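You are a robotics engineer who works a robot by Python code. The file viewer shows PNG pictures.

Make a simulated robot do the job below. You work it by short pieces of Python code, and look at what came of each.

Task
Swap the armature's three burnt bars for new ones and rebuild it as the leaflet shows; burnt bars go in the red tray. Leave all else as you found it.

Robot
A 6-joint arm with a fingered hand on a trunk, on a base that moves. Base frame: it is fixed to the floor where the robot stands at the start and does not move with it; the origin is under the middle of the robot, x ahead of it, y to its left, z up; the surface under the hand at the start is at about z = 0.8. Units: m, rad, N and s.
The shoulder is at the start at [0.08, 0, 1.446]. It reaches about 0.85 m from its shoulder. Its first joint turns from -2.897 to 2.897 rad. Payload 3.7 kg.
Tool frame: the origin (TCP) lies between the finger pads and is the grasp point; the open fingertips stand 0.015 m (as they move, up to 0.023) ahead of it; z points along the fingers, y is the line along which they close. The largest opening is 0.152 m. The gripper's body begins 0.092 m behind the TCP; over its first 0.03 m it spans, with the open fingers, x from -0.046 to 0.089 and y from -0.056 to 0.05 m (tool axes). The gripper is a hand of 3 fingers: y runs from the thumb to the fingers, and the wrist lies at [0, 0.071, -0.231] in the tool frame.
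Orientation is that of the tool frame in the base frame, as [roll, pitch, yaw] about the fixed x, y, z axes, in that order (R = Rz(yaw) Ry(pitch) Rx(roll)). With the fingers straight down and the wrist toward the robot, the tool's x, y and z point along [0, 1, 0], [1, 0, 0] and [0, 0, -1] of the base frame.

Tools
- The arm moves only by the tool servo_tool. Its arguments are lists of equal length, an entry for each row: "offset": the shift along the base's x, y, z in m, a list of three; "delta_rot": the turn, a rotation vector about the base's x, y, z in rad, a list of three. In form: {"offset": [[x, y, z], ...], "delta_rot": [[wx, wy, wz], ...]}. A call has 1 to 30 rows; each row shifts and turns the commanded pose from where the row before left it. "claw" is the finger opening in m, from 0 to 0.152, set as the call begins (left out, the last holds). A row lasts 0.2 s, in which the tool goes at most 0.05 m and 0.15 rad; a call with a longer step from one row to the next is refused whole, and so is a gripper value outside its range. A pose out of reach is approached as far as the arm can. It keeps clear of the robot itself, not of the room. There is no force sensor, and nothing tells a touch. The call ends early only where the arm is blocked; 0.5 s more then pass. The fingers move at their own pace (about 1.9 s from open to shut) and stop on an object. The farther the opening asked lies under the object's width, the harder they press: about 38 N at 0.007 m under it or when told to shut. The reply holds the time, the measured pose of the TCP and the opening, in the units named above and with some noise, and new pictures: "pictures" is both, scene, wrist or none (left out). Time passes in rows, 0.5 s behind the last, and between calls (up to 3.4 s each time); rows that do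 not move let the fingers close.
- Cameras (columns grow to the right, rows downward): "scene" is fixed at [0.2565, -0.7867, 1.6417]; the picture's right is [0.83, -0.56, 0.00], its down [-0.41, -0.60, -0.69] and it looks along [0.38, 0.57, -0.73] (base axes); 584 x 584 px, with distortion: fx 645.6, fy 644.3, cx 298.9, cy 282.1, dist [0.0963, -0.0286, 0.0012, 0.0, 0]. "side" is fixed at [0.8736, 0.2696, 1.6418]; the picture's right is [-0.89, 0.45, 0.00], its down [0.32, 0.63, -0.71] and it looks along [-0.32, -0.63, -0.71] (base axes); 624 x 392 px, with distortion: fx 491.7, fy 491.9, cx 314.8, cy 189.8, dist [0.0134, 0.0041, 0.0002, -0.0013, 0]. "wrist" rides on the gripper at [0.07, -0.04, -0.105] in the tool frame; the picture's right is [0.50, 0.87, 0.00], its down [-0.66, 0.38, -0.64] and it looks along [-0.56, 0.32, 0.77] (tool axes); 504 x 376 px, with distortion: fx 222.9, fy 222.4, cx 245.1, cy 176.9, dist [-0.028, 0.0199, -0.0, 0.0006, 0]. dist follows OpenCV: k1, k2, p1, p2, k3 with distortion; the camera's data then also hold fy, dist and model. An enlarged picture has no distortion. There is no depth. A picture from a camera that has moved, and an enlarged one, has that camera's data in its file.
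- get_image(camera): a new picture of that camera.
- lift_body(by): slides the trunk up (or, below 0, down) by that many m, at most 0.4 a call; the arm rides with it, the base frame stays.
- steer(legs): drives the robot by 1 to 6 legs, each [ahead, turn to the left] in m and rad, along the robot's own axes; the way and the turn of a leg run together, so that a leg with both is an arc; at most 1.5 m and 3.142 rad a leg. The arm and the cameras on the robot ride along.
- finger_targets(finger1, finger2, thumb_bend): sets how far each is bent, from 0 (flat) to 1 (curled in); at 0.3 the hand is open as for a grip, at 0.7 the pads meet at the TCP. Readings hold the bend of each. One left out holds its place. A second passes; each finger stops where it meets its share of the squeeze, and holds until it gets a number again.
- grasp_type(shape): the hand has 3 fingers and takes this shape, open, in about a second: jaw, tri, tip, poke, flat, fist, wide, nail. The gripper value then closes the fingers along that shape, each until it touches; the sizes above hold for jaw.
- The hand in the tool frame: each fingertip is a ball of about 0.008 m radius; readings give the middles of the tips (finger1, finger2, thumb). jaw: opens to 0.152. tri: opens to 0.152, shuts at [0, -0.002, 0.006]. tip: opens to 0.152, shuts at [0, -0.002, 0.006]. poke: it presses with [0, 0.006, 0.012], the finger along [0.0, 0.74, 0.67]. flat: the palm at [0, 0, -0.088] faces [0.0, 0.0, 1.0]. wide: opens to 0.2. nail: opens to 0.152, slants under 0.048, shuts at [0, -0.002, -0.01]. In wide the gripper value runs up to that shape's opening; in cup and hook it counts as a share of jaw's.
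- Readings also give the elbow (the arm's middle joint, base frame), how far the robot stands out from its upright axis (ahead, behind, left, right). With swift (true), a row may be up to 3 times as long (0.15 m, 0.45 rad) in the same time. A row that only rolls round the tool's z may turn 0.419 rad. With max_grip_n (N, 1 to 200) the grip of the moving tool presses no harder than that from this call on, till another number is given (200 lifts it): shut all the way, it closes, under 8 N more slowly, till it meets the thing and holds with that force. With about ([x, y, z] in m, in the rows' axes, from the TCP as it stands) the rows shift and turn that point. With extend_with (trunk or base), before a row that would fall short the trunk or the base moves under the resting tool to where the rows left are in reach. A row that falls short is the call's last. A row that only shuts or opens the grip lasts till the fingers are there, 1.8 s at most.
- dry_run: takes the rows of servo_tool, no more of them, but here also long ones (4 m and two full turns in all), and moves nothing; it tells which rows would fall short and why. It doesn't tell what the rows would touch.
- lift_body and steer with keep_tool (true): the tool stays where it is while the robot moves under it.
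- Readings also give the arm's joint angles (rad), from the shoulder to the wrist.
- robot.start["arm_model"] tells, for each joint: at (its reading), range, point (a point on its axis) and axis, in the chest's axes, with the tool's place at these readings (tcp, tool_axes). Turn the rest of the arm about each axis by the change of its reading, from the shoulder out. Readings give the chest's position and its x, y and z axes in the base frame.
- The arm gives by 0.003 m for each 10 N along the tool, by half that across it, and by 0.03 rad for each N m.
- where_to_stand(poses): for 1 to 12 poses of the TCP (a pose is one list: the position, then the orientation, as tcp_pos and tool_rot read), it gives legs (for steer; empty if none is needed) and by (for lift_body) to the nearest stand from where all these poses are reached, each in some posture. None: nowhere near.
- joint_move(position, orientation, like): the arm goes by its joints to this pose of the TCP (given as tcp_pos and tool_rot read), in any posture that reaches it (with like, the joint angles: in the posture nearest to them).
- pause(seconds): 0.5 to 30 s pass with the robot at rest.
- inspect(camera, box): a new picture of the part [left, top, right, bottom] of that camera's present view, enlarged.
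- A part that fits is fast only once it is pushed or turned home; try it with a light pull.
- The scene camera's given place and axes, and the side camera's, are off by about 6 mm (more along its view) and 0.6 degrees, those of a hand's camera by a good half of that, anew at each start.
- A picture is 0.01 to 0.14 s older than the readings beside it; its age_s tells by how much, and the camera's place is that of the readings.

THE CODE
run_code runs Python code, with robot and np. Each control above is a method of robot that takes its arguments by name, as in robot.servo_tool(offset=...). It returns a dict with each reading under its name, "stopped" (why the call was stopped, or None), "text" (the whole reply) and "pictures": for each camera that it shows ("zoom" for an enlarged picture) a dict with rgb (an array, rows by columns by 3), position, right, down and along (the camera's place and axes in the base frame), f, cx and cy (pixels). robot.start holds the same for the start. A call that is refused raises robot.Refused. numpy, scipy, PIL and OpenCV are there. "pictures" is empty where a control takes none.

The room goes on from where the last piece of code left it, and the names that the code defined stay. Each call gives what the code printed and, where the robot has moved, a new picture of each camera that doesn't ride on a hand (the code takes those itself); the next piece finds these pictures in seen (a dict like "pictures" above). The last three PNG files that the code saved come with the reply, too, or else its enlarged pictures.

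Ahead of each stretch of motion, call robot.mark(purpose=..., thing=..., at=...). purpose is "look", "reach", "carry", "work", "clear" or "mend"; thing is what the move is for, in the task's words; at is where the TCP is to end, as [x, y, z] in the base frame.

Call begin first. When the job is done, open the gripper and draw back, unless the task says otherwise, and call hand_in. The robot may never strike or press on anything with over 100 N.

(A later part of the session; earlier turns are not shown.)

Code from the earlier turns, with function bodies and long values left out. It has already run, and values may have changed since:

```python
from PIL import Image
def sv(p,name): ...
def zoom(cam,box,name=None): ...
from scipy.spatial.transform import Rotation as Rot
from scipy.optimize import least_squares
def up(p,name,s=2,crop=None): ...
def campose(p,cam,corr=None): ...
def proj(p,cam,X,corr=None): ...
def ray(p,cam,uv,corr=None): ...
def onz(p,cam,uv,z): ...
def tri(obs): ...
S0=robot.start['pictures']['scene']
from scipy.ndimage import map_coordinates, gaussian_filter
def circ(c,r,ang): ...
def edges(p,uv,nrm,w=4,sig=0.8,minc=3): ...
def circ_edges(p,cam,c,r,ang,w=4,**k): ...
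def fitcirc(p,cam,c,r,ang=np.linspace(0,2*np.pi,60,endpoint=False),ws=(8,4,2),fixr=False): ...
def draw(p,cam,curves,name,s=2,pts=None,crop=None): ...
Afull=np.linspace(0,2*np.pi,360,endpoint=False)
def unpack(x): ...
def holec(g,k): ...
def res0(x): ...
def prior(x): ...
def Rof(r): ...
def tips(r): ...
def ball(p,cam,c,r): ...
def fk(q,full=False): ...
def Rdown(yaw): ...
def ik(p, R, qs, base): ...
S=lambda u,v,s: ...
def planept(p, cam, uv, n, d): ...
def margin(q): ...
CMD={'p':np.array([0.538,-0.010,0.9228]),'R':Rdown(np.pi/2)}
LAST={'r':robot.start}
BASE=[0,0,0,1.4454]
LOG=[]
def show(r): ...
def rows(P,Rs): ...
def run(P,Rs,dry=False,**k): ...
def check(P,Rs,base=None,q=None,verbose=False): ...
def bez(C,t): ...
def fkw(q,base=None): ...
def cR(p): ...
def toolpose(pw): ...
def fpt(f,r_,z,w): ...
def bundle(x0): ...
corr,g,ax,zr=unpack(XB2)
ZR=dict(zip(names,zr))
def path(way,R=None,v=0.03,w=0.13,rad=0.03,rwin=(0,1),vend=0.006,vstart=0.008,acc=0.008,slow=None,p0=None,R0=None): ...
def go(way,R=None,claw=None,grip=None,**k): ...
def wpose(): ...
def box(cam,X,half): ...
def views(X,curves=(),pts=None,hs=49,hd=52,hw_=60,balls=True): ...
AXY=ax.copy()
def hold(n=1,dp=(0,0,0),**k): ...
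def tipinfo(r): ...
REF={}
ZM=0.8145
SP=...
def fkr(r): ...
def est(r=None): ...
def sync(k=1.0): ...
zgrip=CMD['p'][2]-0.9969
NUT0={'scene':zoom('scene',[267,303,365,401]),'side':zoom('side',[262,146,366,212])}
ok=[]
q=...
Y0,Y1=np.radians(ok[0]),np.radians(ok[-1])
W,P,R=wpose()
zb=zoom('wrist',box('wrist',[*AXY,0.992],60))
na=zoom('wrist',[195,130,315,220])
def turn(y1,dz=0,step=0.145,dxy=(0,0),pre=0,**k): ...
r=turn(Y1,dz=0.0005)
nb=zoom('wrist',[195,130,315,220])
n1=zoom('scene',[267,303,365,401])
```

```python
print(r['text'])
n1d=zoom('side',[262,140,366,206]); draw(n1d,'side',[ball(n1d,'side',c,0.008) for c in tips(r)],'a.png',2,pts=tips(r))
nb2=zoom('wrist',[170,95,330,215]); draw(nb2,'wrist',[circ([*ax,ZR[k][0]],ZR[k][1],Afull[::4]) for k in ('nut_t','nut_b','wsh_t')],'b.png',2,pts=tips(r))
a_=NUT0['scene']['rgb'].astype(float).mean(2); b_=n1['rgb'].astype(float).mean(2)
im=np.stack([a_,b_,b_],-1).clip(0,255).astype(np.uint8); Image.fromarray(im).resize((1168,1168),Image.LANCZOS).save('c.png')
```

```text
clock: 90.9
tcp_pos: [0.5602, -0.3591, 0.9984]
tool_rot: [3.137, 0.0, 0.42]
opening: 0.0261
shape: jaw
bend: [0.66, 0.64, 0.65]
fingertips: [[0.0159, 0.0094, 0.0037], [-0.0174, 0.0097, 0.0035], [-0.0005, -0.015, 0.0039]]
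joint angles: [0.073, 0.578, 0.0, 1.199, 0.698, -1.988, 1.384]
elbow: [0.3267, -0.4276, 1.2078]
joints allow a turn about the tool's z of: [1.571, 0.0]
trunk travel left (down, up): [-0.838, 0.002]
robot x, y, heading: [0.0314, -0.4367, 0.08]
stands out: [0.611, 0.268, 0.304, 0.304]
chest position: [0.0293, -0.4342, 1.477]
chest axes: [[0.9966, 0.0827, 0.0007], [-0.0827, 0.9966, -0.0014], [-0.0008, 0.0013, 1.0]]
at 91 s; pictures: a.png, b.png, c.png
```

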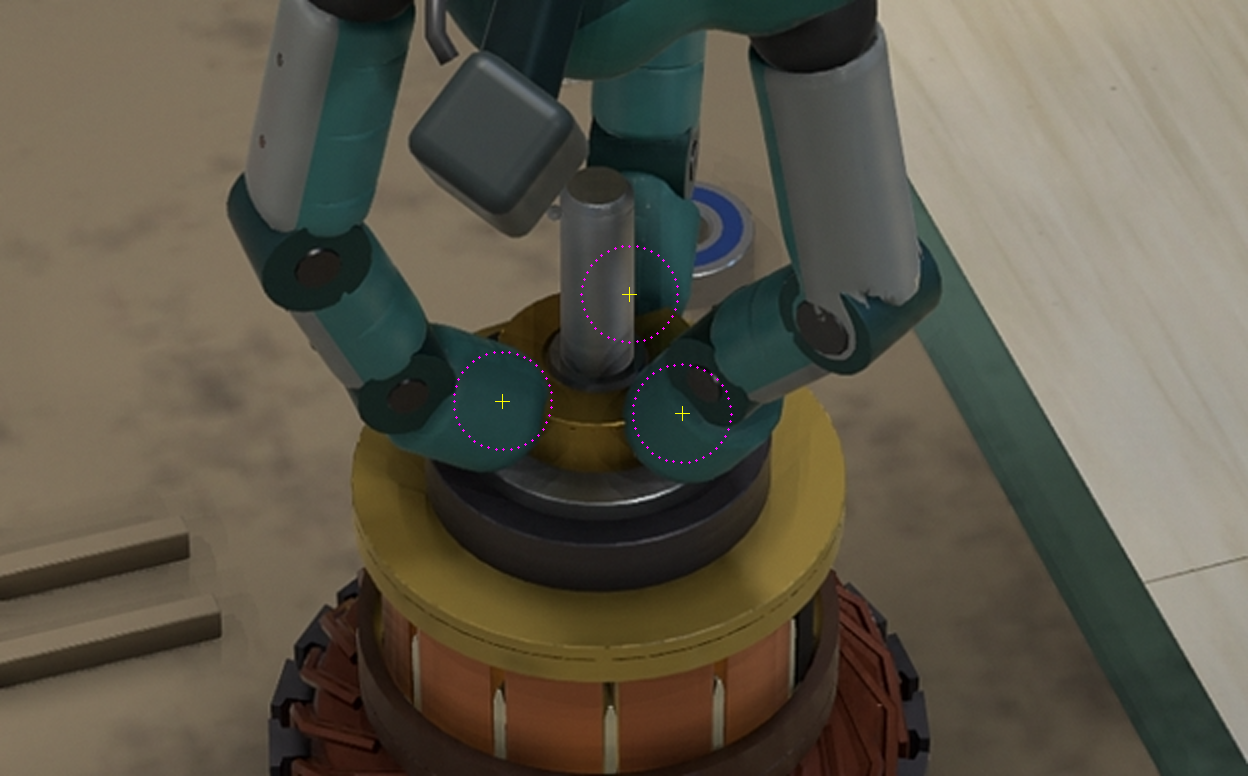

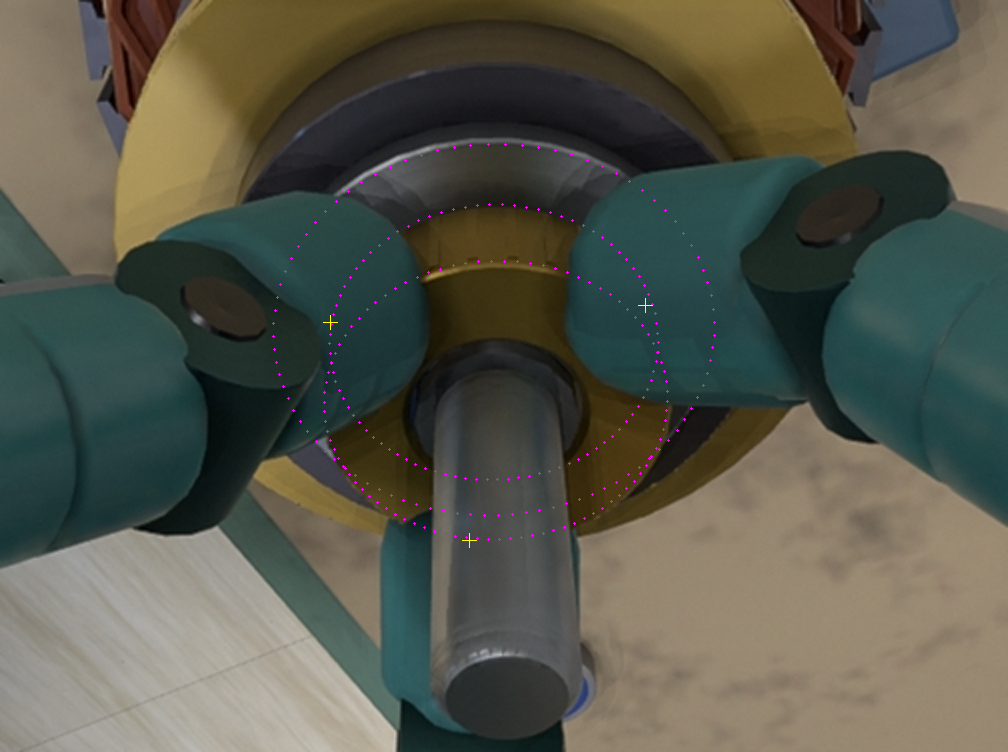

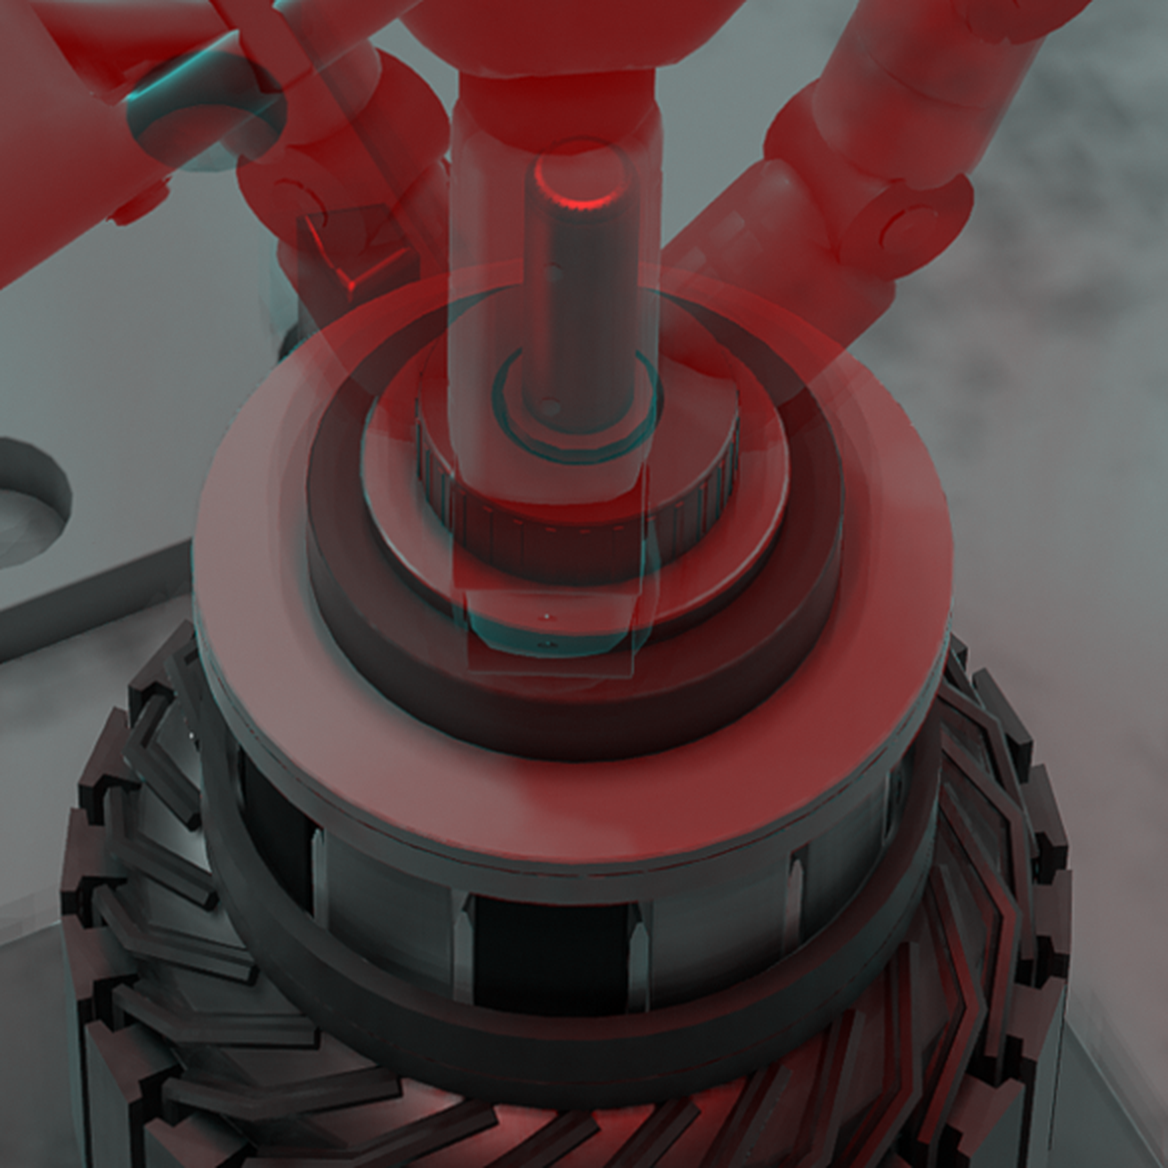

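```python
r=hold(1,claw=0.042,max_grip_n=20); sync(); tipinfo(r)
r=turn(Y0,step=0.145,dxy=AXY-CMD['p'][:2],dz=0.9986-CMD['p'][2]); print(est()-[*AXY,0])
def nutz(z0,show_=True):
    p=zoom('scene',[267,303,365,401]); C,_=campose(p,'scene'); a0=np.arctan2(C[1]-ax[1],C[0]-ax[0])
    ang=a0+np.linspace(-1.0,0.1,40); z=z0
    for w in (4,2,1.5):
        e,n,a=circ_edges(p,'scene',[*ax,z],0.0168,ang,w)
        s=least_squares(lambda x:((proj(p,'scene',circ([*ax,x[0]],0.0168,a))-e)*n).sum(1),[z],loss='cauchy',f_scale=0.5,x_scale=1e-3); z=s.x[0]
    if show_: draw(p,'scene',[circ([*ax,z],0.0168,ang)],'a.png',3,crop=(150,60,440,350))
    return z,p
z,n2=nutz(0.9957); print(z)
draw(NUT0['scene'],'scene',[circ([*ax,0.9952],0.0168,Afull[::6])],'b.png',3,crop=(150,60,440,350))
nb=zoom('wrist',[195,110,315,200]); up(nb,'c.png',2)
```

```text
t 92.4 stop None tcp [ 0.5629 -0.3637  0.9982] err mm [ 2.4 -1.  -0.4] rot err [-0.003  0.001 -0.001] open 0.0422 q [ 0.08  0.58  0.    1.18  0.7  -1.98  1.38] chest 1.4771
sync mm [ 2.  -0.2 -0.6]
tip r [30.1 30.1 29.8] z [5.9 5.8 5.2] centre(tool) mm [0.  0.2] base [ 0.1 -0.2  0. ] dia 44.0 bend [0.59, 0.59, 0.59]
t 95.8 stop None tcp [ 0.5603 -0.3637  0.9981] err mm [-0.2 -1.  -0.5] rot err [-0.006 -0.001 -0.002] open 0.0416 q [-0.04  0.29  0.    1.68  0.13 -1.28  2.95] chest 1.4771
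[-0.0005 -0.0008  0.9982]
0.9964133534121957
at 96 s; pictures: scene, side, a.png, b.png, c.png
```

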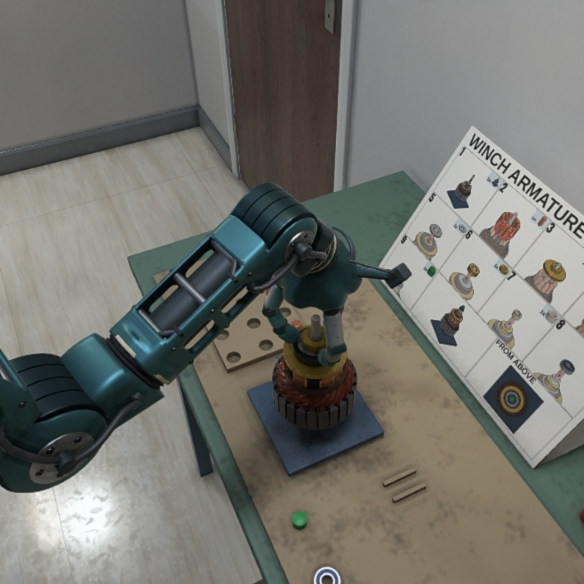

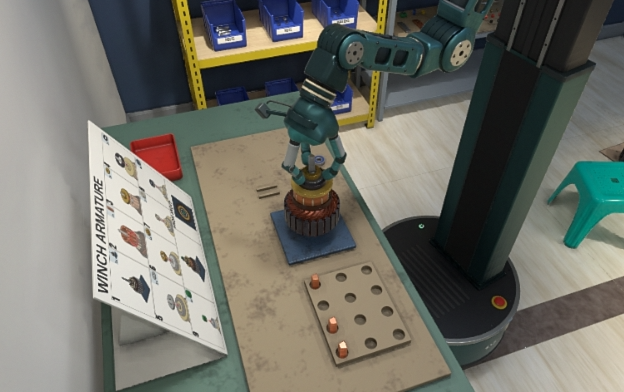

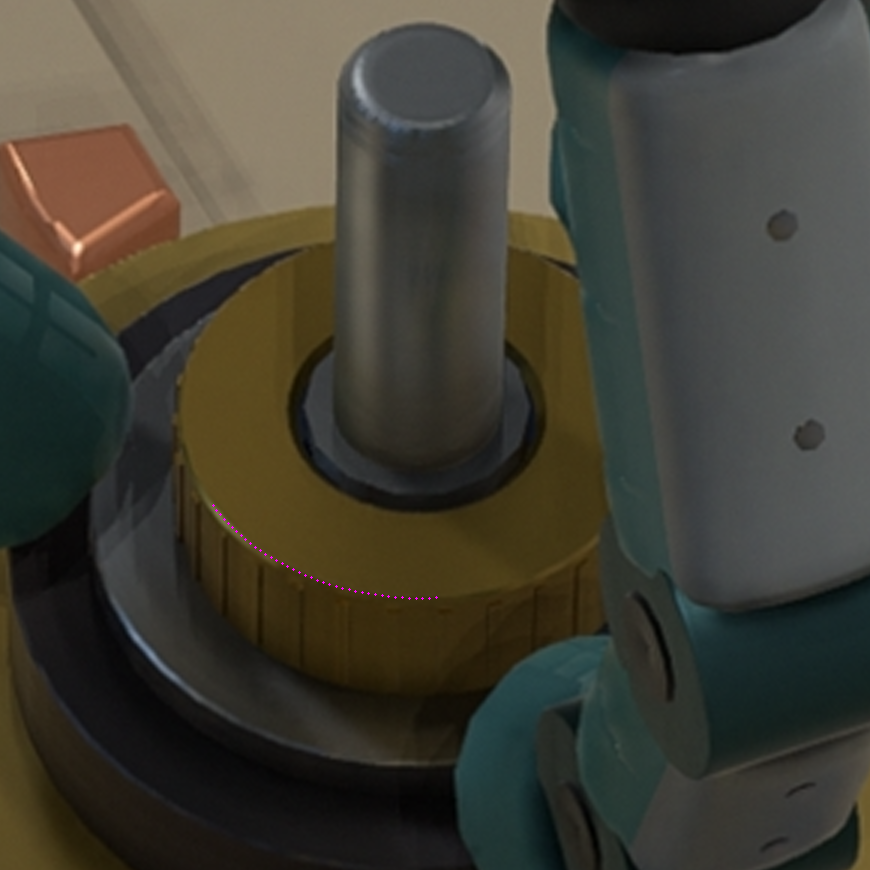

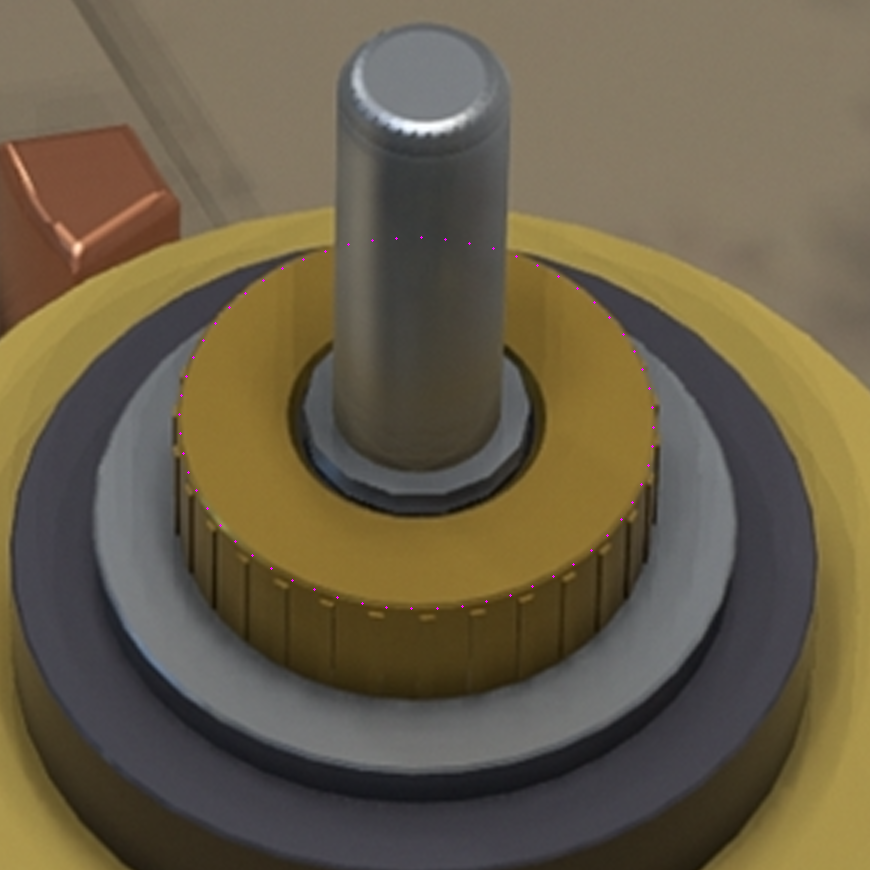

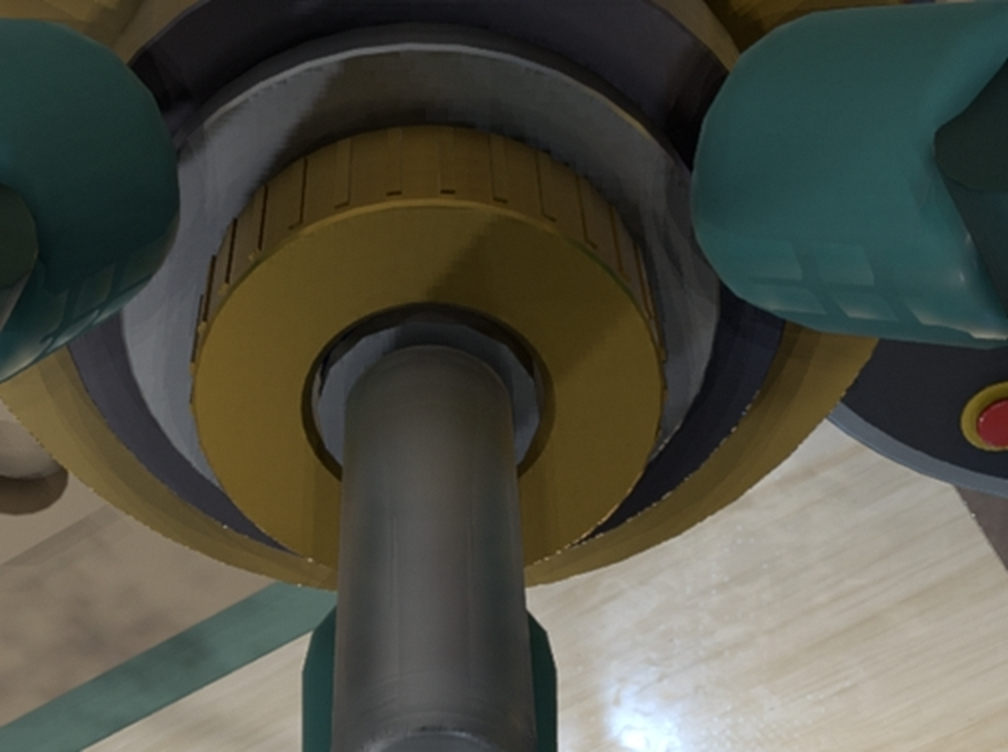

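```python
def holez(p,z0):
    C,_=campose(p,'scene'); a0=np.arctan2(C[1]-ax[1],C[0]-ax[0]); ang=a0+np.linspace(-1.5,1.5,50); z=z0
    for w in (2,1.5,1.2):
        e,n,a=circ_edges(p,'scene',[*ax,z],RH,ang,w)
        s=least_squares(lambda x:((proj(p,'scene',circ([*ax,x[0]],RH,a))-e)*n).sum(1),[z],loss='cauchy',f_scale=0.5,x_scale=1e-3); z=s.x[0]
    return z
C_,_=campose(S0,'scene'); a0s=np.arctan2(C_[1]-ax[1],C_[0]-ax[0])
c,RH,m,n=fitcirc(NUT0['scene'],'scene',[*ax,0.9957],0.009,a0s+np.linspace(-2,2,50),ws=(1.5,1.2,1)); print(c,RH,m,n)
ZN0=holez(NUT0['scene'],0.9957); ZN=[holez(n2,0.9963)]; print(ZN0,ZN)
def unscrew_stroke(pull=0.0012):
    robot.mark(purpose='work',thing='nut',at=CMD['p'].tolist())
    r=hold(1,claw=0.0,max_grip_n=14); tipinfo(r)
    r=turn(Y1,dz=0.00065+pull,step=0.2); tipinfo(r)
    zt=est()[2]; nb=zoom('wrist',[195,110,315,200]); up(nb,'b.png',2)
    r=hold(1,claw=0.042,max_grip_n=20); sync()
    r=turn(Y0,step=0.26,dxy=AXY-CMD['p'][:2],dz=ZN[-1]+0.00065+0.0012-CMD['p'][2]); sync(0.7); print(est()-[*AXY,0])
    p=zoom('scene',[267,303,365,401]); z=holez(p,ZN[-1]+0.00065); ZN.append(z); print('NUT up mm',((np.array(ZN)-ZN0)*1e3).round(2))
    draw(p,'scene',[circ([*ax,z],RH,Afull[::6])],'a.png',3,crop=(150,60,440,350))
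sync(0.7)
unscrew_stroke()
```

```text
[ 0.5605 -0.3626  0.9957] 0.009160054498918511 0.09927570022324275 50
0.9957500301826023 [np.float64(0.9963172191519734)]
sync mm [-0.4 -0.5 -0.3]
t 96.9 stop None tcp [ 0.5602 -0.3634  0.9983] err mm [ 0.1 -0.2 -0. ] rot err [-0.004 -0.001 -0.002] open 0.0266 q [-0.04  0.29  0.    1.68  0.13 -1.28  2.95] chest 1.4771
tip r [22.9 23.7 22.1] z [7.1 6.8 6.9] centre(tool) mm [-0.5  0.8] base [-0.9  0.2 -0. ] dia 29.8 bend [0.62, 0.62, 0.63]
t 99.5 stop None tcp [ 0.5606 -0.3631  1.    ] err mm [ 0.5  0.1 -0.2] rot err [-0.003  0.002 -0.006] open 0.0262 q [ 0.08  0.58  0.    1.21  0.7  -2.    1.39] chest 1.4768
tip r [23.  23.7 22.3] z [6.3 6.8 5.7] centre(tool) mm [-0.4  0.7] base [-0.1 -0.8  0. ] dia 30.1 bend [0.62, 0.61, 0.63]
t 100.7 stop None tcp [ 0.5603 -0.3631  1.0007] err mm [0.2 0.1 0.5] rot err [-0.001  0.007 -0.006] open 0.0427 q [ 0.08  0.58  0.    1.2   0.7  -2.    1.4 ] chest 1.477
sync mm [-0.4  0.1  0.6]
t 102.9 stop None tcp [ 0.5631 -0.3629  0.9969] err mm [ 2.6 -0.2 -1.3] rot err [ 0.002 -0.002  0.001] open 0.0427 q [-0.03  0.29  0.    1.67  0.14 -1.28  2.95] chest 1.477
sync mm [ 1.1  0.1 -0.2]
[0.0015 0.0002 0.9979]
NUT up mm [0.57 1.09]
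at 103 s; pictures: scene, side, b.png, a.png
```

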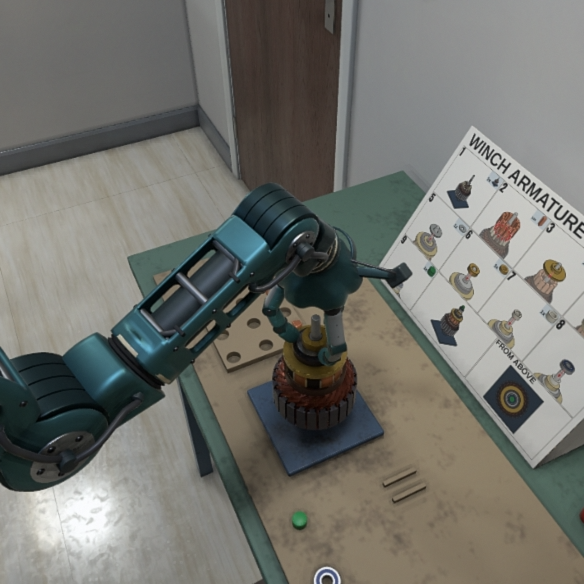

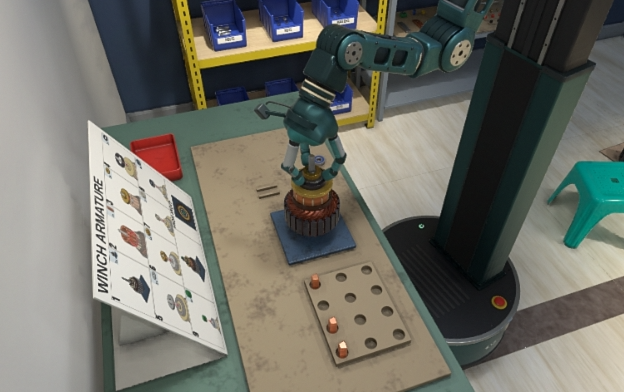

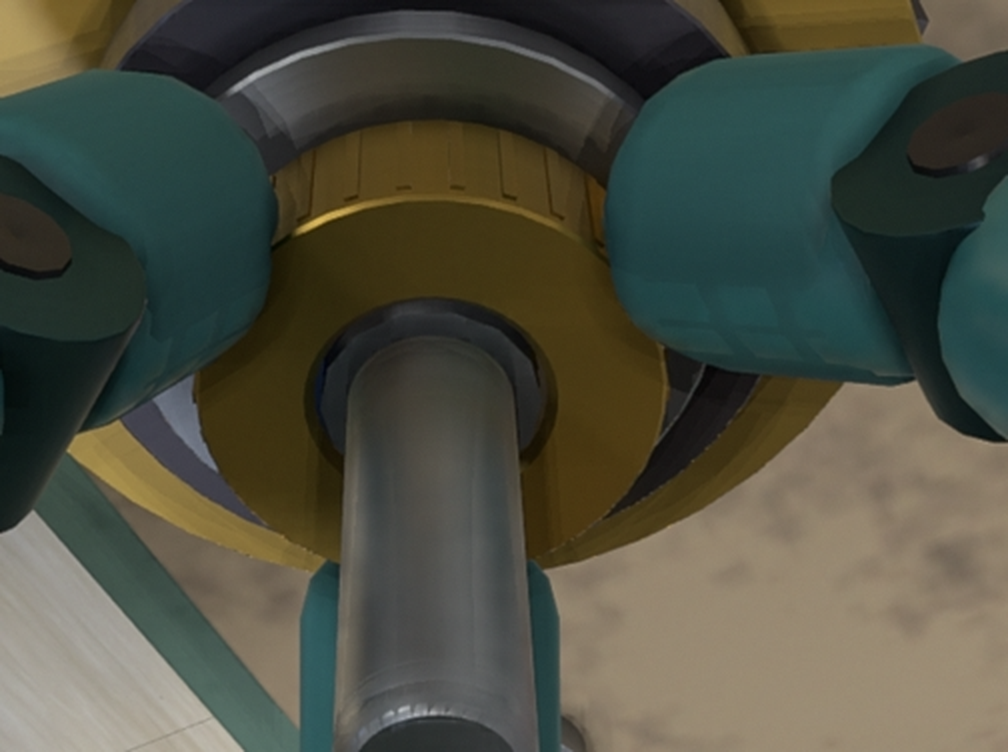

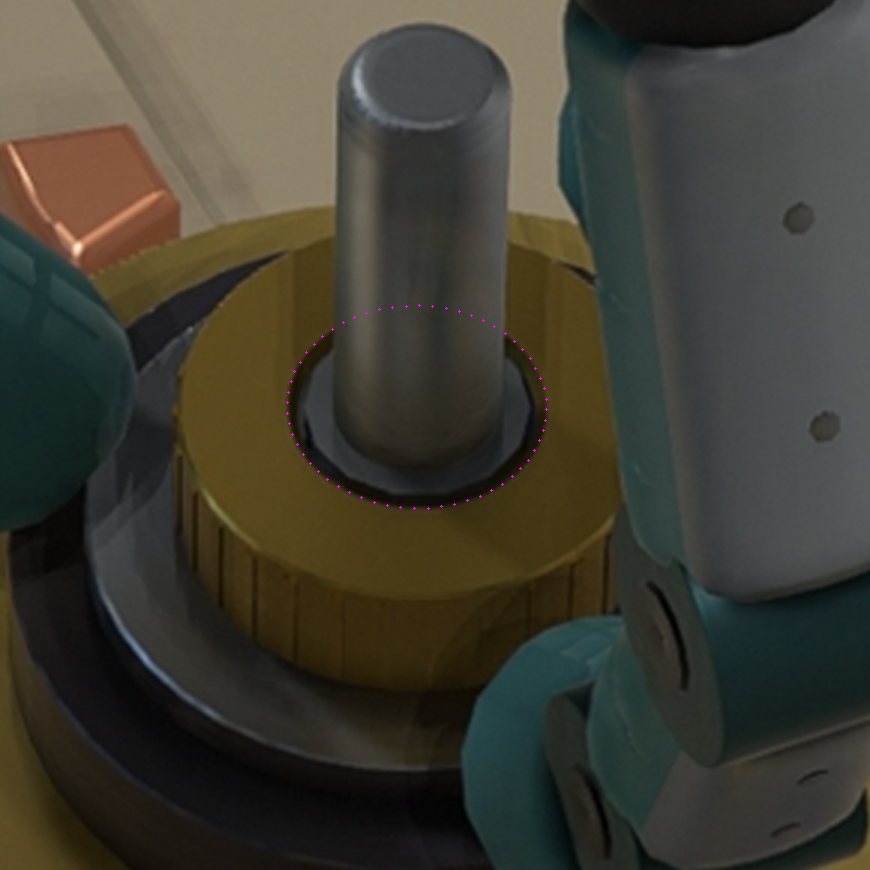

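```python
def holez2(p,cam,z0,span=1.2,rng=(-0.001,0.003),RR=None):
    RR=RH if RR is None else RR
    C,_=campose(p,cam); a0=np.arctan2(C[1]-ax[1],C[0]-ax[0]); ang=a0+np.linspace(-span,span,40)
    img=gaussian_filter(p['rgb'].astype(float),(0.6,0.6,0)); Y=img[...,0]-img[...,2]; zs_=z0+np.arange(rng[0],rng[1],0.00004); sc=[]
    for z in zs_:
        a=proj(p,cam,circ([*ax,z],RR-0.00025,ang)); b=proj(p,cam,circ([*ax,z],RR+0.00025,ang))
        sc.append(np.mean(map_coordinates(Y,[b[:,1],b[:,0]],order=1)-map_coordinates(Y,[a[:,1],a[:,0]],order=1)))
    return zs_[np.argmax(sc)]
print(holez2(NUT0['side'],'side',ZN0),holez2(n1d,'side',ZN0),holez2(NUT0['scene'],'scene',ZN0),holez2(n2,'scene',ZN0))
ZS0=holez2(NUT0['side'],'side',ZN0); ZC0=holez2(NUT0['scene'],'scene',ZN0)
UP=[0.00055,0.00109]
def unscrew_stroke(pull=0.0015):
    robot.mark(purpose='work',thing='nut',at=CMD['p'].tolist())
    r=hold(1,claw=0.0,max_grip_n=14)
    r=turn(Y1,dz=0.00053+pull,step=0.2); tipinfo(r)
    p=zoom('side',[262,140,366,206]); u=holez2(p,'side',ZS0+UP[-1])-ZS0; print('held: nut up mm %.2f (expected %.2f)'%(u*1e3,UP[-1]*1e3+0.53))
    draw(p,'side',[circ([*ax,ZS0+u],RH,Afull[::6])],'b.png',4,crop=(190,60,420,270))
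    if u>UP[-1]+0.00053+0.0005: return True
    r=hold(1,claw=0.042,max_grip_n=20); sync()
    r=turn(Y0,step=0.26,dxy=AXY-[0.0008,0]-CMD['p'][:2],dz=ZN0+UP[-1]+0.00053+0.0012-CMD['p'][2]); sync(0.7); print(est()-[*AXY,0])
    p=zoom('scene',[267,303,365,401]); u=holez2(p,'scene',ZC0+UP[-1])-ZC0; UP.append(u); print('NUT up mm',(np.array(UP)*1e3).round(2))
    draw(p,'scene',[circ([*ax,ZC0+u],RH,Afull[::6])],'a.png',3,crop=(150,60,440,350))
    return UP[-1]-UP[-2]<0.0003
for i in range(2):
    if unscrew_stroke(): print('stop'); break
```

```text
0.9958300301826023 0.9964300301826023 0.9958700301826023 0.9963900301826023
t 104.2 stop None tcp [ 0.5629 -0.3632  0.9972] err mm [ 1.3 -0.6 -0.8] rot err [0.003 0.004 0.004] open 0.0288 q [-0.03  0.29  0.    1.67  0.14 -1.28  2.95] chest 1.477
t 106.7 stop None tcp [ 0.5597 -0.3619  0.9987] err mm [-1.9  0.7 -1.3] rot err [ 0.003 -0.001 -0.001] open 0.0295 q [ 0.08  0.57  0.    1.2   0.7  -1.99  1.38] chest 1.4773
tip r [23.7 24.3 21.1] z [5.2 6.4 6.2] centre(tool) mm [-0.4  1.9] base [ 0.4 -1.9 -0. ] dia 30.1 bend [0.62, 0.62, 0.63]
held: nut up mm 1.57 (expected 1.62)
t 108.0 stop None tcp [ 0.5604 -0.3655  1.0007] err mm [-1.2 -2.9  0.7] rot err [ 0.003 -0.001 -0.001] open 0.043 q [ 0.08  0.58  0.    1.2   0.7  -2.    1.38] chest 1.4772
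sync mm [-0.5 -1.5  0.4]
t 110.3 stop None tcp [ 0.5599 -0.3616  0.9966] err mm [ 0.2  1.1 -2. ] rot err [ 0.003  0.001 -0.001] open 0.043 q [-0.04  0.28  0.    1.68  0.13 -1.28  2.96] chest 1.4772
sync mm [-0.2  1.  -1.2]
[-0.001   0.0014  0.9969]
NUT up mm [0.55 1.09 1.53]
t 111.4 stop None tcp [ 0.5605 -0.3624  0.9984] err mm [ 0.9 -0.7  1. ] rot err [-0.003 -0.001  0.001] open 0.0299 q [-0.04  0.29  0.    1.68  0.13 -1.28  2.95] chest 1.4772
t 114.0 stop None tcp [ 0.5601 -0.3624  0.9989] err mm [ 0.5 -0.7 -0.5] rot err [-0.005 -0.002 -0.002] open 0.0294 q [ 0.08  0.57  0.    1.21  0.7  -2.    1.39] chest 1.4772
tip r [23.7 22.9 20.9] z [5.7 6.7 5.5] centre(tool) mm [0.5 1.6] base [ 1.1 -1.2  0. ] dia 28.9 bend [0.62, 0.62, 0.62]
held: nut up mm 1.97 (expected 2.06)
t 115.1 stop None tcp [ 0.5595 -0.3609  1.    ] err mm [-0.1  0.8  0.6] rot err [-0.003  0.001  0.001] open 0.0428 q [ 0.07  0.57  0.    1.21  0.7  -2.    1.39] chest 1.4772
sync mm [-0.3  1.   0.4]
t 117.2 stop None tcp [ 0.5591 -0.3648  0.9994] err mm [-0.6 -2.1  0.4] rot err [ 0.002 -0.004  0.004] open 0.0418 q [-0.03  0.28  0.    1.69  0.14 -1.28  2.95] chest 1.4772
sync mm [-0.1 -1.1  0.4]
[-0.001  -0.0015  0.9996]
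NUT up mm [0.55 1.09 1.53 2.13]
at 117 s; pictures: scene, side, b.png, a.png
```

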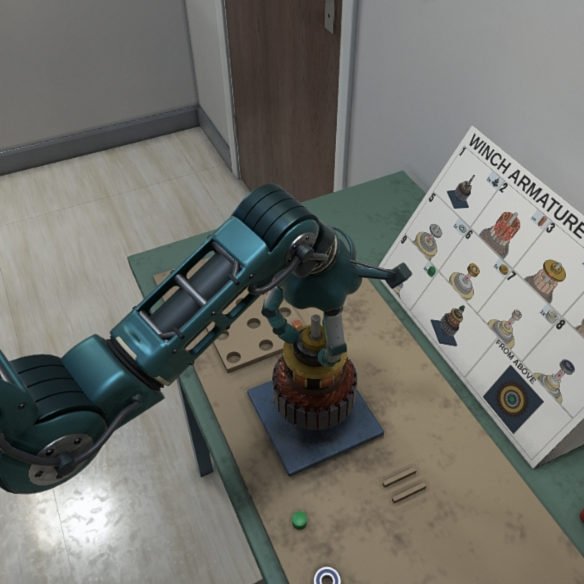

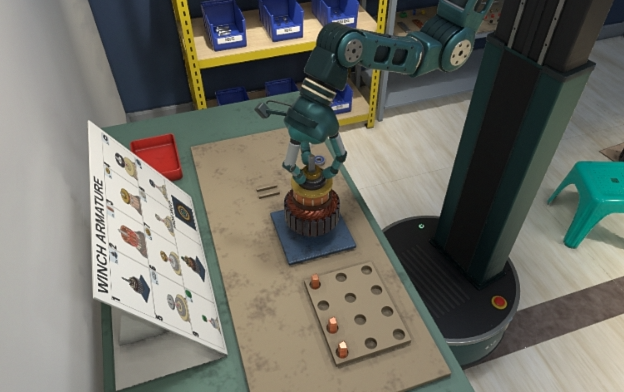

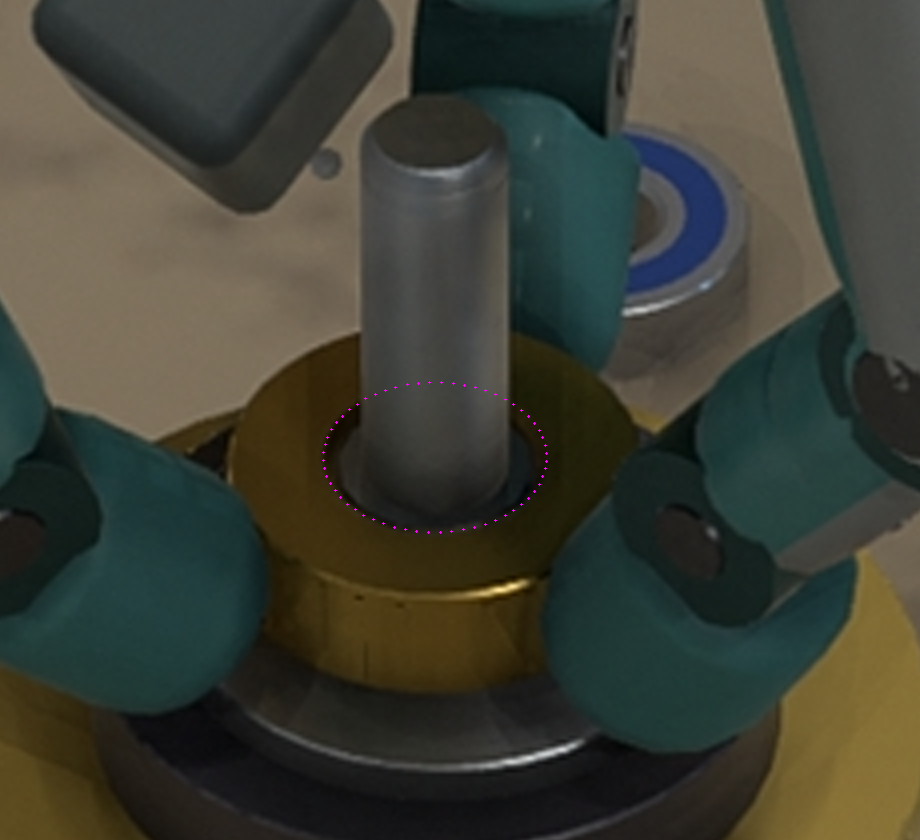

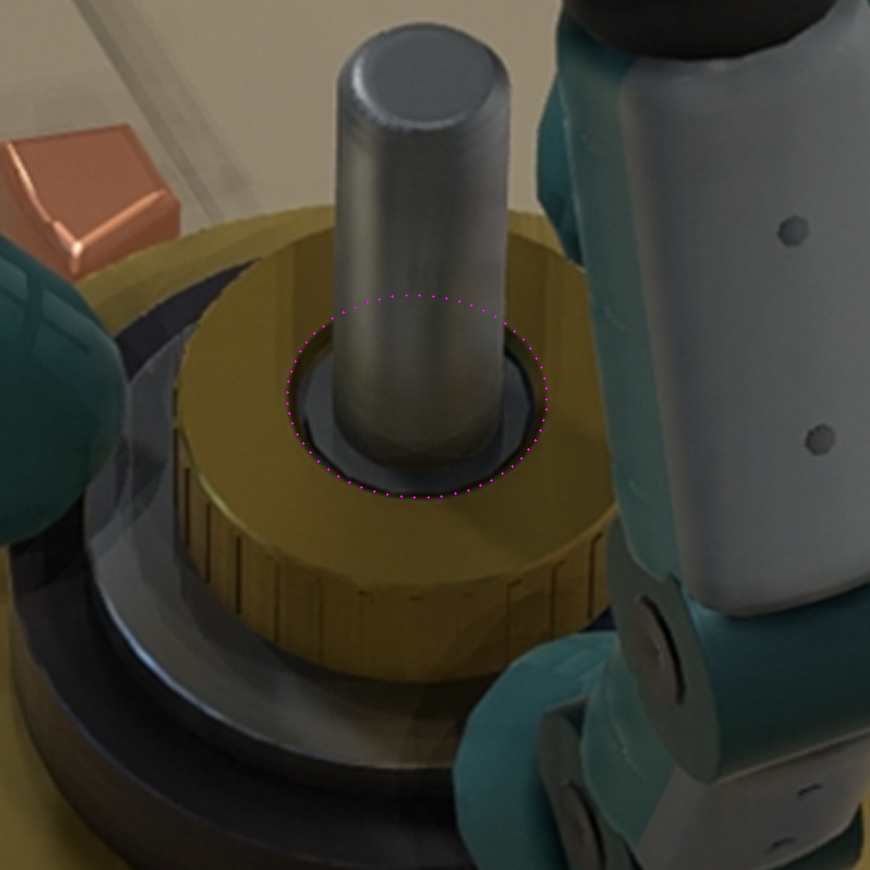

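```python
for i in range(4):
    if unscrew_stroke(pull=0.002): print('stop'); break
```

```text
t 119.0 stop None tcp [ 0.5591 -0.3639  0.9979] err mm [-0.5 -0.2 -1.5] rot err [ 0.002 -0.004  0.006] open 0.0303 q [-0.03  0.28  0.    1.69  0.14 -1.28  2.95] chest 1.4772
t 121.7 stop None tcp [ 0.5601 -0.3625  1.0005] err mm [ 0.5  1.2 -1.5] rot err [ 0.004  0.001 -0.004] open 0.0294 q [ 0.08  0.57  0.    1.22  0.71 -2.    1.39] chest 1.4779
tip r [21.6 22.3 22.3] z [4.5 6.  5.5] centre(tool) mm [-0.4 -0.2] base [-0.5  0.1  0. ] dia 28.1 bend [0.63, 0.63, 0.62]
held: nut up mm 2.65 (expected 2.66)
t 123.5 stop None tcp [ 0.5605 -0.362   1.0026] err mm [0.9 1.7 0.6] rot err [ 0.003  0.    -0.005] open 0.0415 q [ 0.08  0.57  0.    1.22  0.71 -2.    1.4 ] chest 1.478
sync mm [0.3 1.3 0. ]
t 125.7 stop None tcp [ 0.5605 -0.363   0.9987] err mm [ 0.8 -0.3 -0.9] rot err [-0.001 -0.005 -0.003] open 0.0415 q [-0.03  0.29  0.    1.68  0.13 -1.28  2.95] chest 1.478
sync mm [ 0.6 -0.7 -0.3]
[ 0.     -0.001   0.9991]
NUT up mm [0.55 1.09 1.53 2.13 2.53]
t 126.8 stop None tcp [ 0.5604 -0.3629  0.9983] err mm [ 0.1  0.5 -1. ] rot err [-0.004 -0.001  0.001] open 0.03 q [-0.03  0.29  0.    1.68  0.13 -1.28  2.95] chest 1.478
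t 129.6 stop None tcp [ 0.5614 -0.3616  1.    ] err mm [ 1.1  1.8 -1.8] rot err [-0.003 -0.002 -0.001] open 0.0289 q [ 0.08  0.57  0.    1.22  0.7  -2.    1.39] chest 1.4779
tip r [22.7 23.5 22.2] z [6.8 5.9 5.8] centre(tool) mm [-0.4  0.6] base [-0.2 -0.8  0. ] dia 29.7 bend [0.62, 0.62, 0.63]
held: nut up mm 3.09 (expected 3.06)
t 130.7 stop None tcp [ 0.5603 -0.3641  1.0013] err mm [ 0.  -0.7 -0.5] rot err [-0.002 -0.002 -0.001] open 0.0422 q [ 0.08  0.57  0.    1.22  0.7  -2.    1.39] chest 1.477
sync mm [-0.5 -0.6 -0.6]
t 132.8 stop None tcp [ 0.5604 -0.3619  0.9997] err mm [ 0.7  0.8 -0.3] rot err [ 0.004  0.005 -0.   ] open 0.0422 q [-0.03  0.29  0.    1.68  0.14 -1.29  2.96] chest 1.477
sync mm [0.6 0.6 0.1]
[0.0001 0.0009 1.0001]
NUT up mm [0.55 1.09 1.53 2.13 2.53 2.97]
t 134.7 stop None tcp [ 0.56   -0.3618  0.9994] err mm [-0.3  0.3 -0.7] rot err [ 0.003  0.006 -0.004] open 0.0302 q [-0.04  0.29  0.    1.69  0.13 -1.29  2.96] chest 1.477
t 137.3 stop None tcp [ 0.5611 -0.3627  1.0014] err mm [ 0.8 -0.6 -1.2] rot err [0.006 0.005 0.002] open 0.0291 q [ 0.08  0.57  0.    1.21  0.71 -2.01  1.39] chest 1.4772
tip r [23.8 21.5 20.4] z [6.7 6.  4.7] centre(tool) mm [1.3 1.5] base [ 1.8 -0.8 -0. ] dia 27.8 bend [0.62, 0.63, 0.62]
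held: nut up mm 3.69 (expected 3.50)
t 139.2 stop None tcp [ 0.5602 -0.3628  1.003 ] err mm [-0.1 -0.7  0.4] rot err [ 0.002 -0.003 -0.005] open 0.0418 q [ 0.08  0.57  0.    1.22  0.71 -2.    1.4 ] chest 1.4765
sync mm [-0.3 -0.8  0.2]
t 141.5 stop None tcp [ 0.5603 -0.362   1.0002] err mm [ 0.6  0.7 -0.3] rot err [ 0.004  0.004 -0.001] open 0.0418 q [-0.03  0.29  0.    1.69  0.13 -1.29  2.96] chest 1.4765
sync mm [-0.2  0.6 -0.1]
[-0.0011  0.0008  1.0003]
NUT up mm [0.55 1.09 1.53 2.13 2.53 2.97 3.57]
t 142.6 stop None tcp [ 0.5603 -0.3623  1.    ] err mm [ 0.8 -0.2 -0.3] rot err [0.003 0.001 0.001] open 0.0298 q [-0.03  0.29  0.    1.69  0.13 -1.29  2.95] chest 1.4765
t 145.3 stop None tcp [ 0.5613 -0.3626  1.0012] err mm [ 1.8 -0.5 -1.6] rot err [ 0.003 -0.002 -0.001] open 0.0295 q [ 0.08  0.57  0.    1.22  0.71 -2.    1.4 ] chest 1.4772
tip r [22.8 21.7 21.1] z [6.8 6.6 6.4] centre(tool) mm [0.6 0.8] base [ 0.9 -0.5  0. ] dia 27.8 bend [0.62, 0.63, 0.62]
held: nut up mm 4.21 (expected 4.10)
t 146.4 stop None tcp [ 0.5601 -0.3625  1.0049] err mm [ 0.6 -0.4  2.1] rot err [ 0.001 -0.001 -0.003] open 0.0426 q [ 0.08  0.57  0.    1.23  0.71 -2.01  1.4 ] chest 1.4779
sync mm [-0.   0.4  2.3]
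t 148.7 stop None tcp [ 0.5606 -0.3638  0.9993] err mm [ 0.9 -1.1 -1.8] rot err [0.001 0.002 0.001] open 0.0428 q [-0.03  0.29  0.    1.68  0.13 -1.29  2.95] chest 1.4778
sync mm [ 0.3 -0.3 -0.9]
[-0.0003 -0.0004  0.9998]
NUT up mm [0.55 1.09 1.53 2.13 2.53 2.97 3.57 4.13]
at 149 s; pictures: scene, side, b.png, a.png
```

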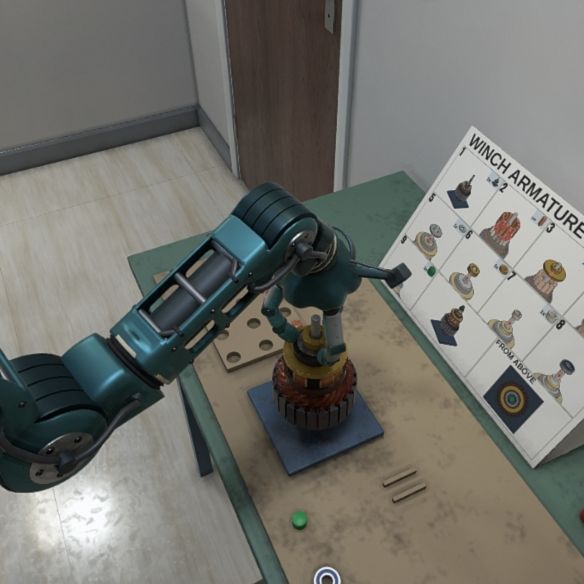

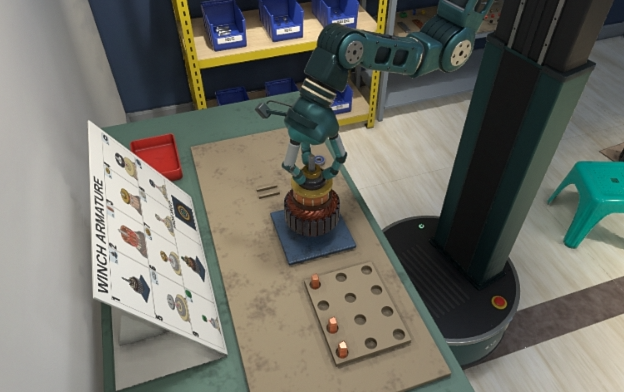

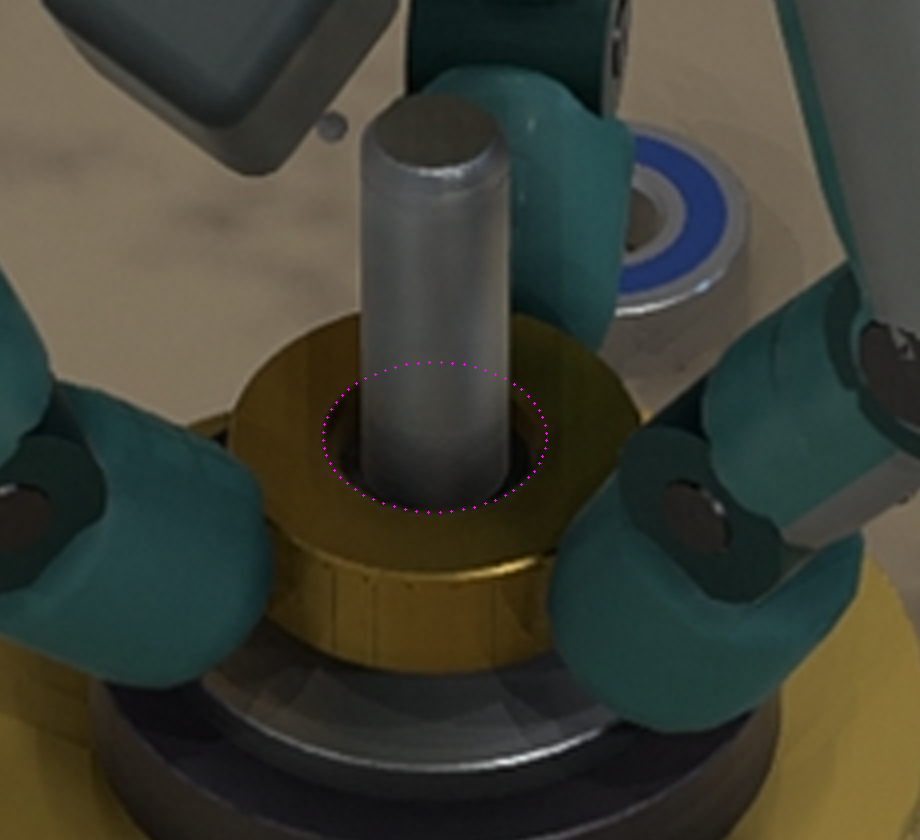

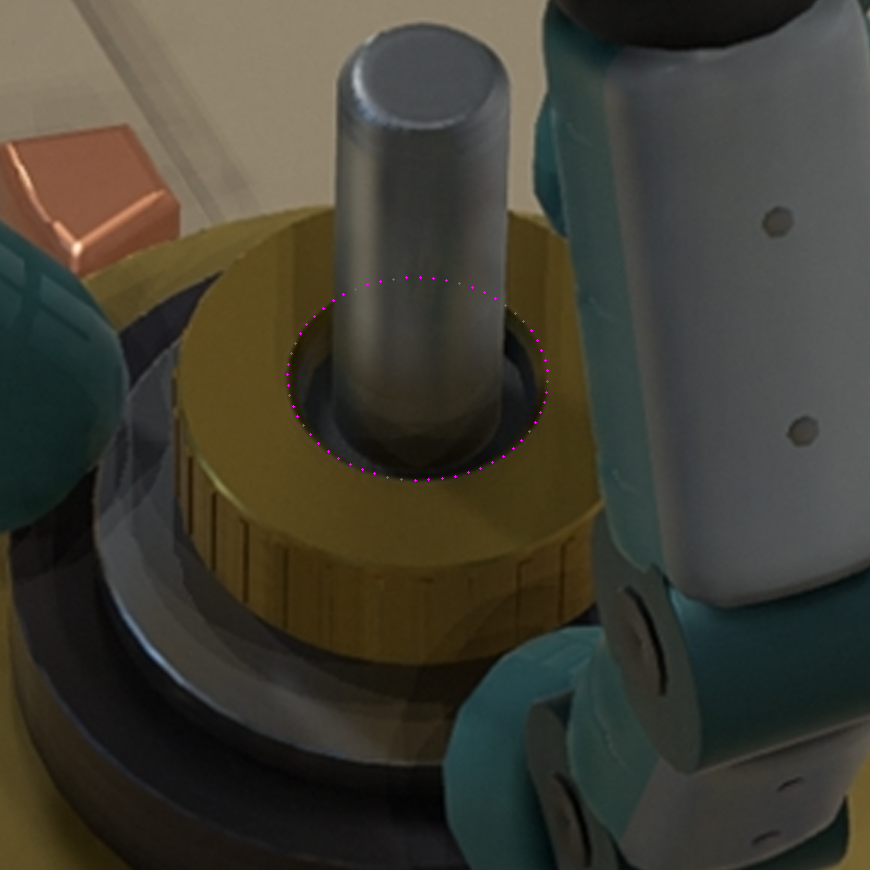

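```python
import io,contextlib
def quiet(f,*a,keep=('held','NUT','stop T','tip r'),**k):
    b=io.StringIO()
    try:
        with contextlib.redirect_stdout(b): out=f(*a,**k)
    finally:
        for l in b.getvalue().splitlines():
            if l.startswith(keep) or (l.startswith('t ') and 'stop None' not in l): print(l)
    return out
for i in range(5):
    if quiet(unscrew_stroke,pull=0.002): print('stop'); break
```

```text
tip r [21.2 22.2 22.2] z [6.  5.6 6.1] centre(tool) mm [-0.6 -0.3] base [-0.7  0.1 -0. ] dia 27.7 bend [0.63, 0.63, 0.62]
held: nut up mm 4.65 (expected 4.66)
NUT up mm [0.55 1.09 1.53 2.13 2.53 2.97 3.57 4.13 4.61]
tip r [21.4 21.5 22.1] z [5.5 5.6 6.1] centre(tool) mm [-0.  -0.4] base [-0.2  0.4 -0. ] dia 27.3 bend [0.63, 0.63, 0.62]
held: nut up mm 5.25 (expected 5.14)
NUT up mm [0.55 1.09 1.53 2.13 2.53 2.97 3.57 4.13 4.61 5.17]
tip r [21.  22.2 23.4] z [6.5 6.  6.3] centre(tool) mm [-0.7 -1.2] base [-1.2  0.8 -0. ] dia 28.5 bend [0.63, 0.63, 0.62]
held: nut up mm 5.81 (expected 5.70)
NUT up mm [0.55 1.09 1.53 2.13 2.53 2.97 3.57 4.13 4.61 5.17 5.65]
tip r [21.7 21.5 22.3] z [6.2 6.1 6.3] centre(tool) mm [ 0.1 -0.5] base [-0.1  0.5  0. ] dia 27.7 bend [0.63, 0.63, 0.62]
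held: nut up mm 6.33 (expected 6.18)
NUT up mm [0.55 1.09 1.53 2.13 2.53 2.97 3.57 4.13 4.61 5.17 5.65 6.25]
tip r [23.  22.1 23.4] z [7.1 6.5 5.8] centre(tool) mm [ 0.5 -0.6] base [ 0.2  0.7 -0. ] dia 29.6 bend [0.63, 0.63, 0.62]
held: nut up mm 6.85 (expected 6.78)
NUT up mm [0.55 1.09 1.53 2.13 2.53 2.97 3.57 4.13 4.61 5.17 5.65 6.25 6.69]
at 186 s; pictures: scene, side, b.png, a.png
```

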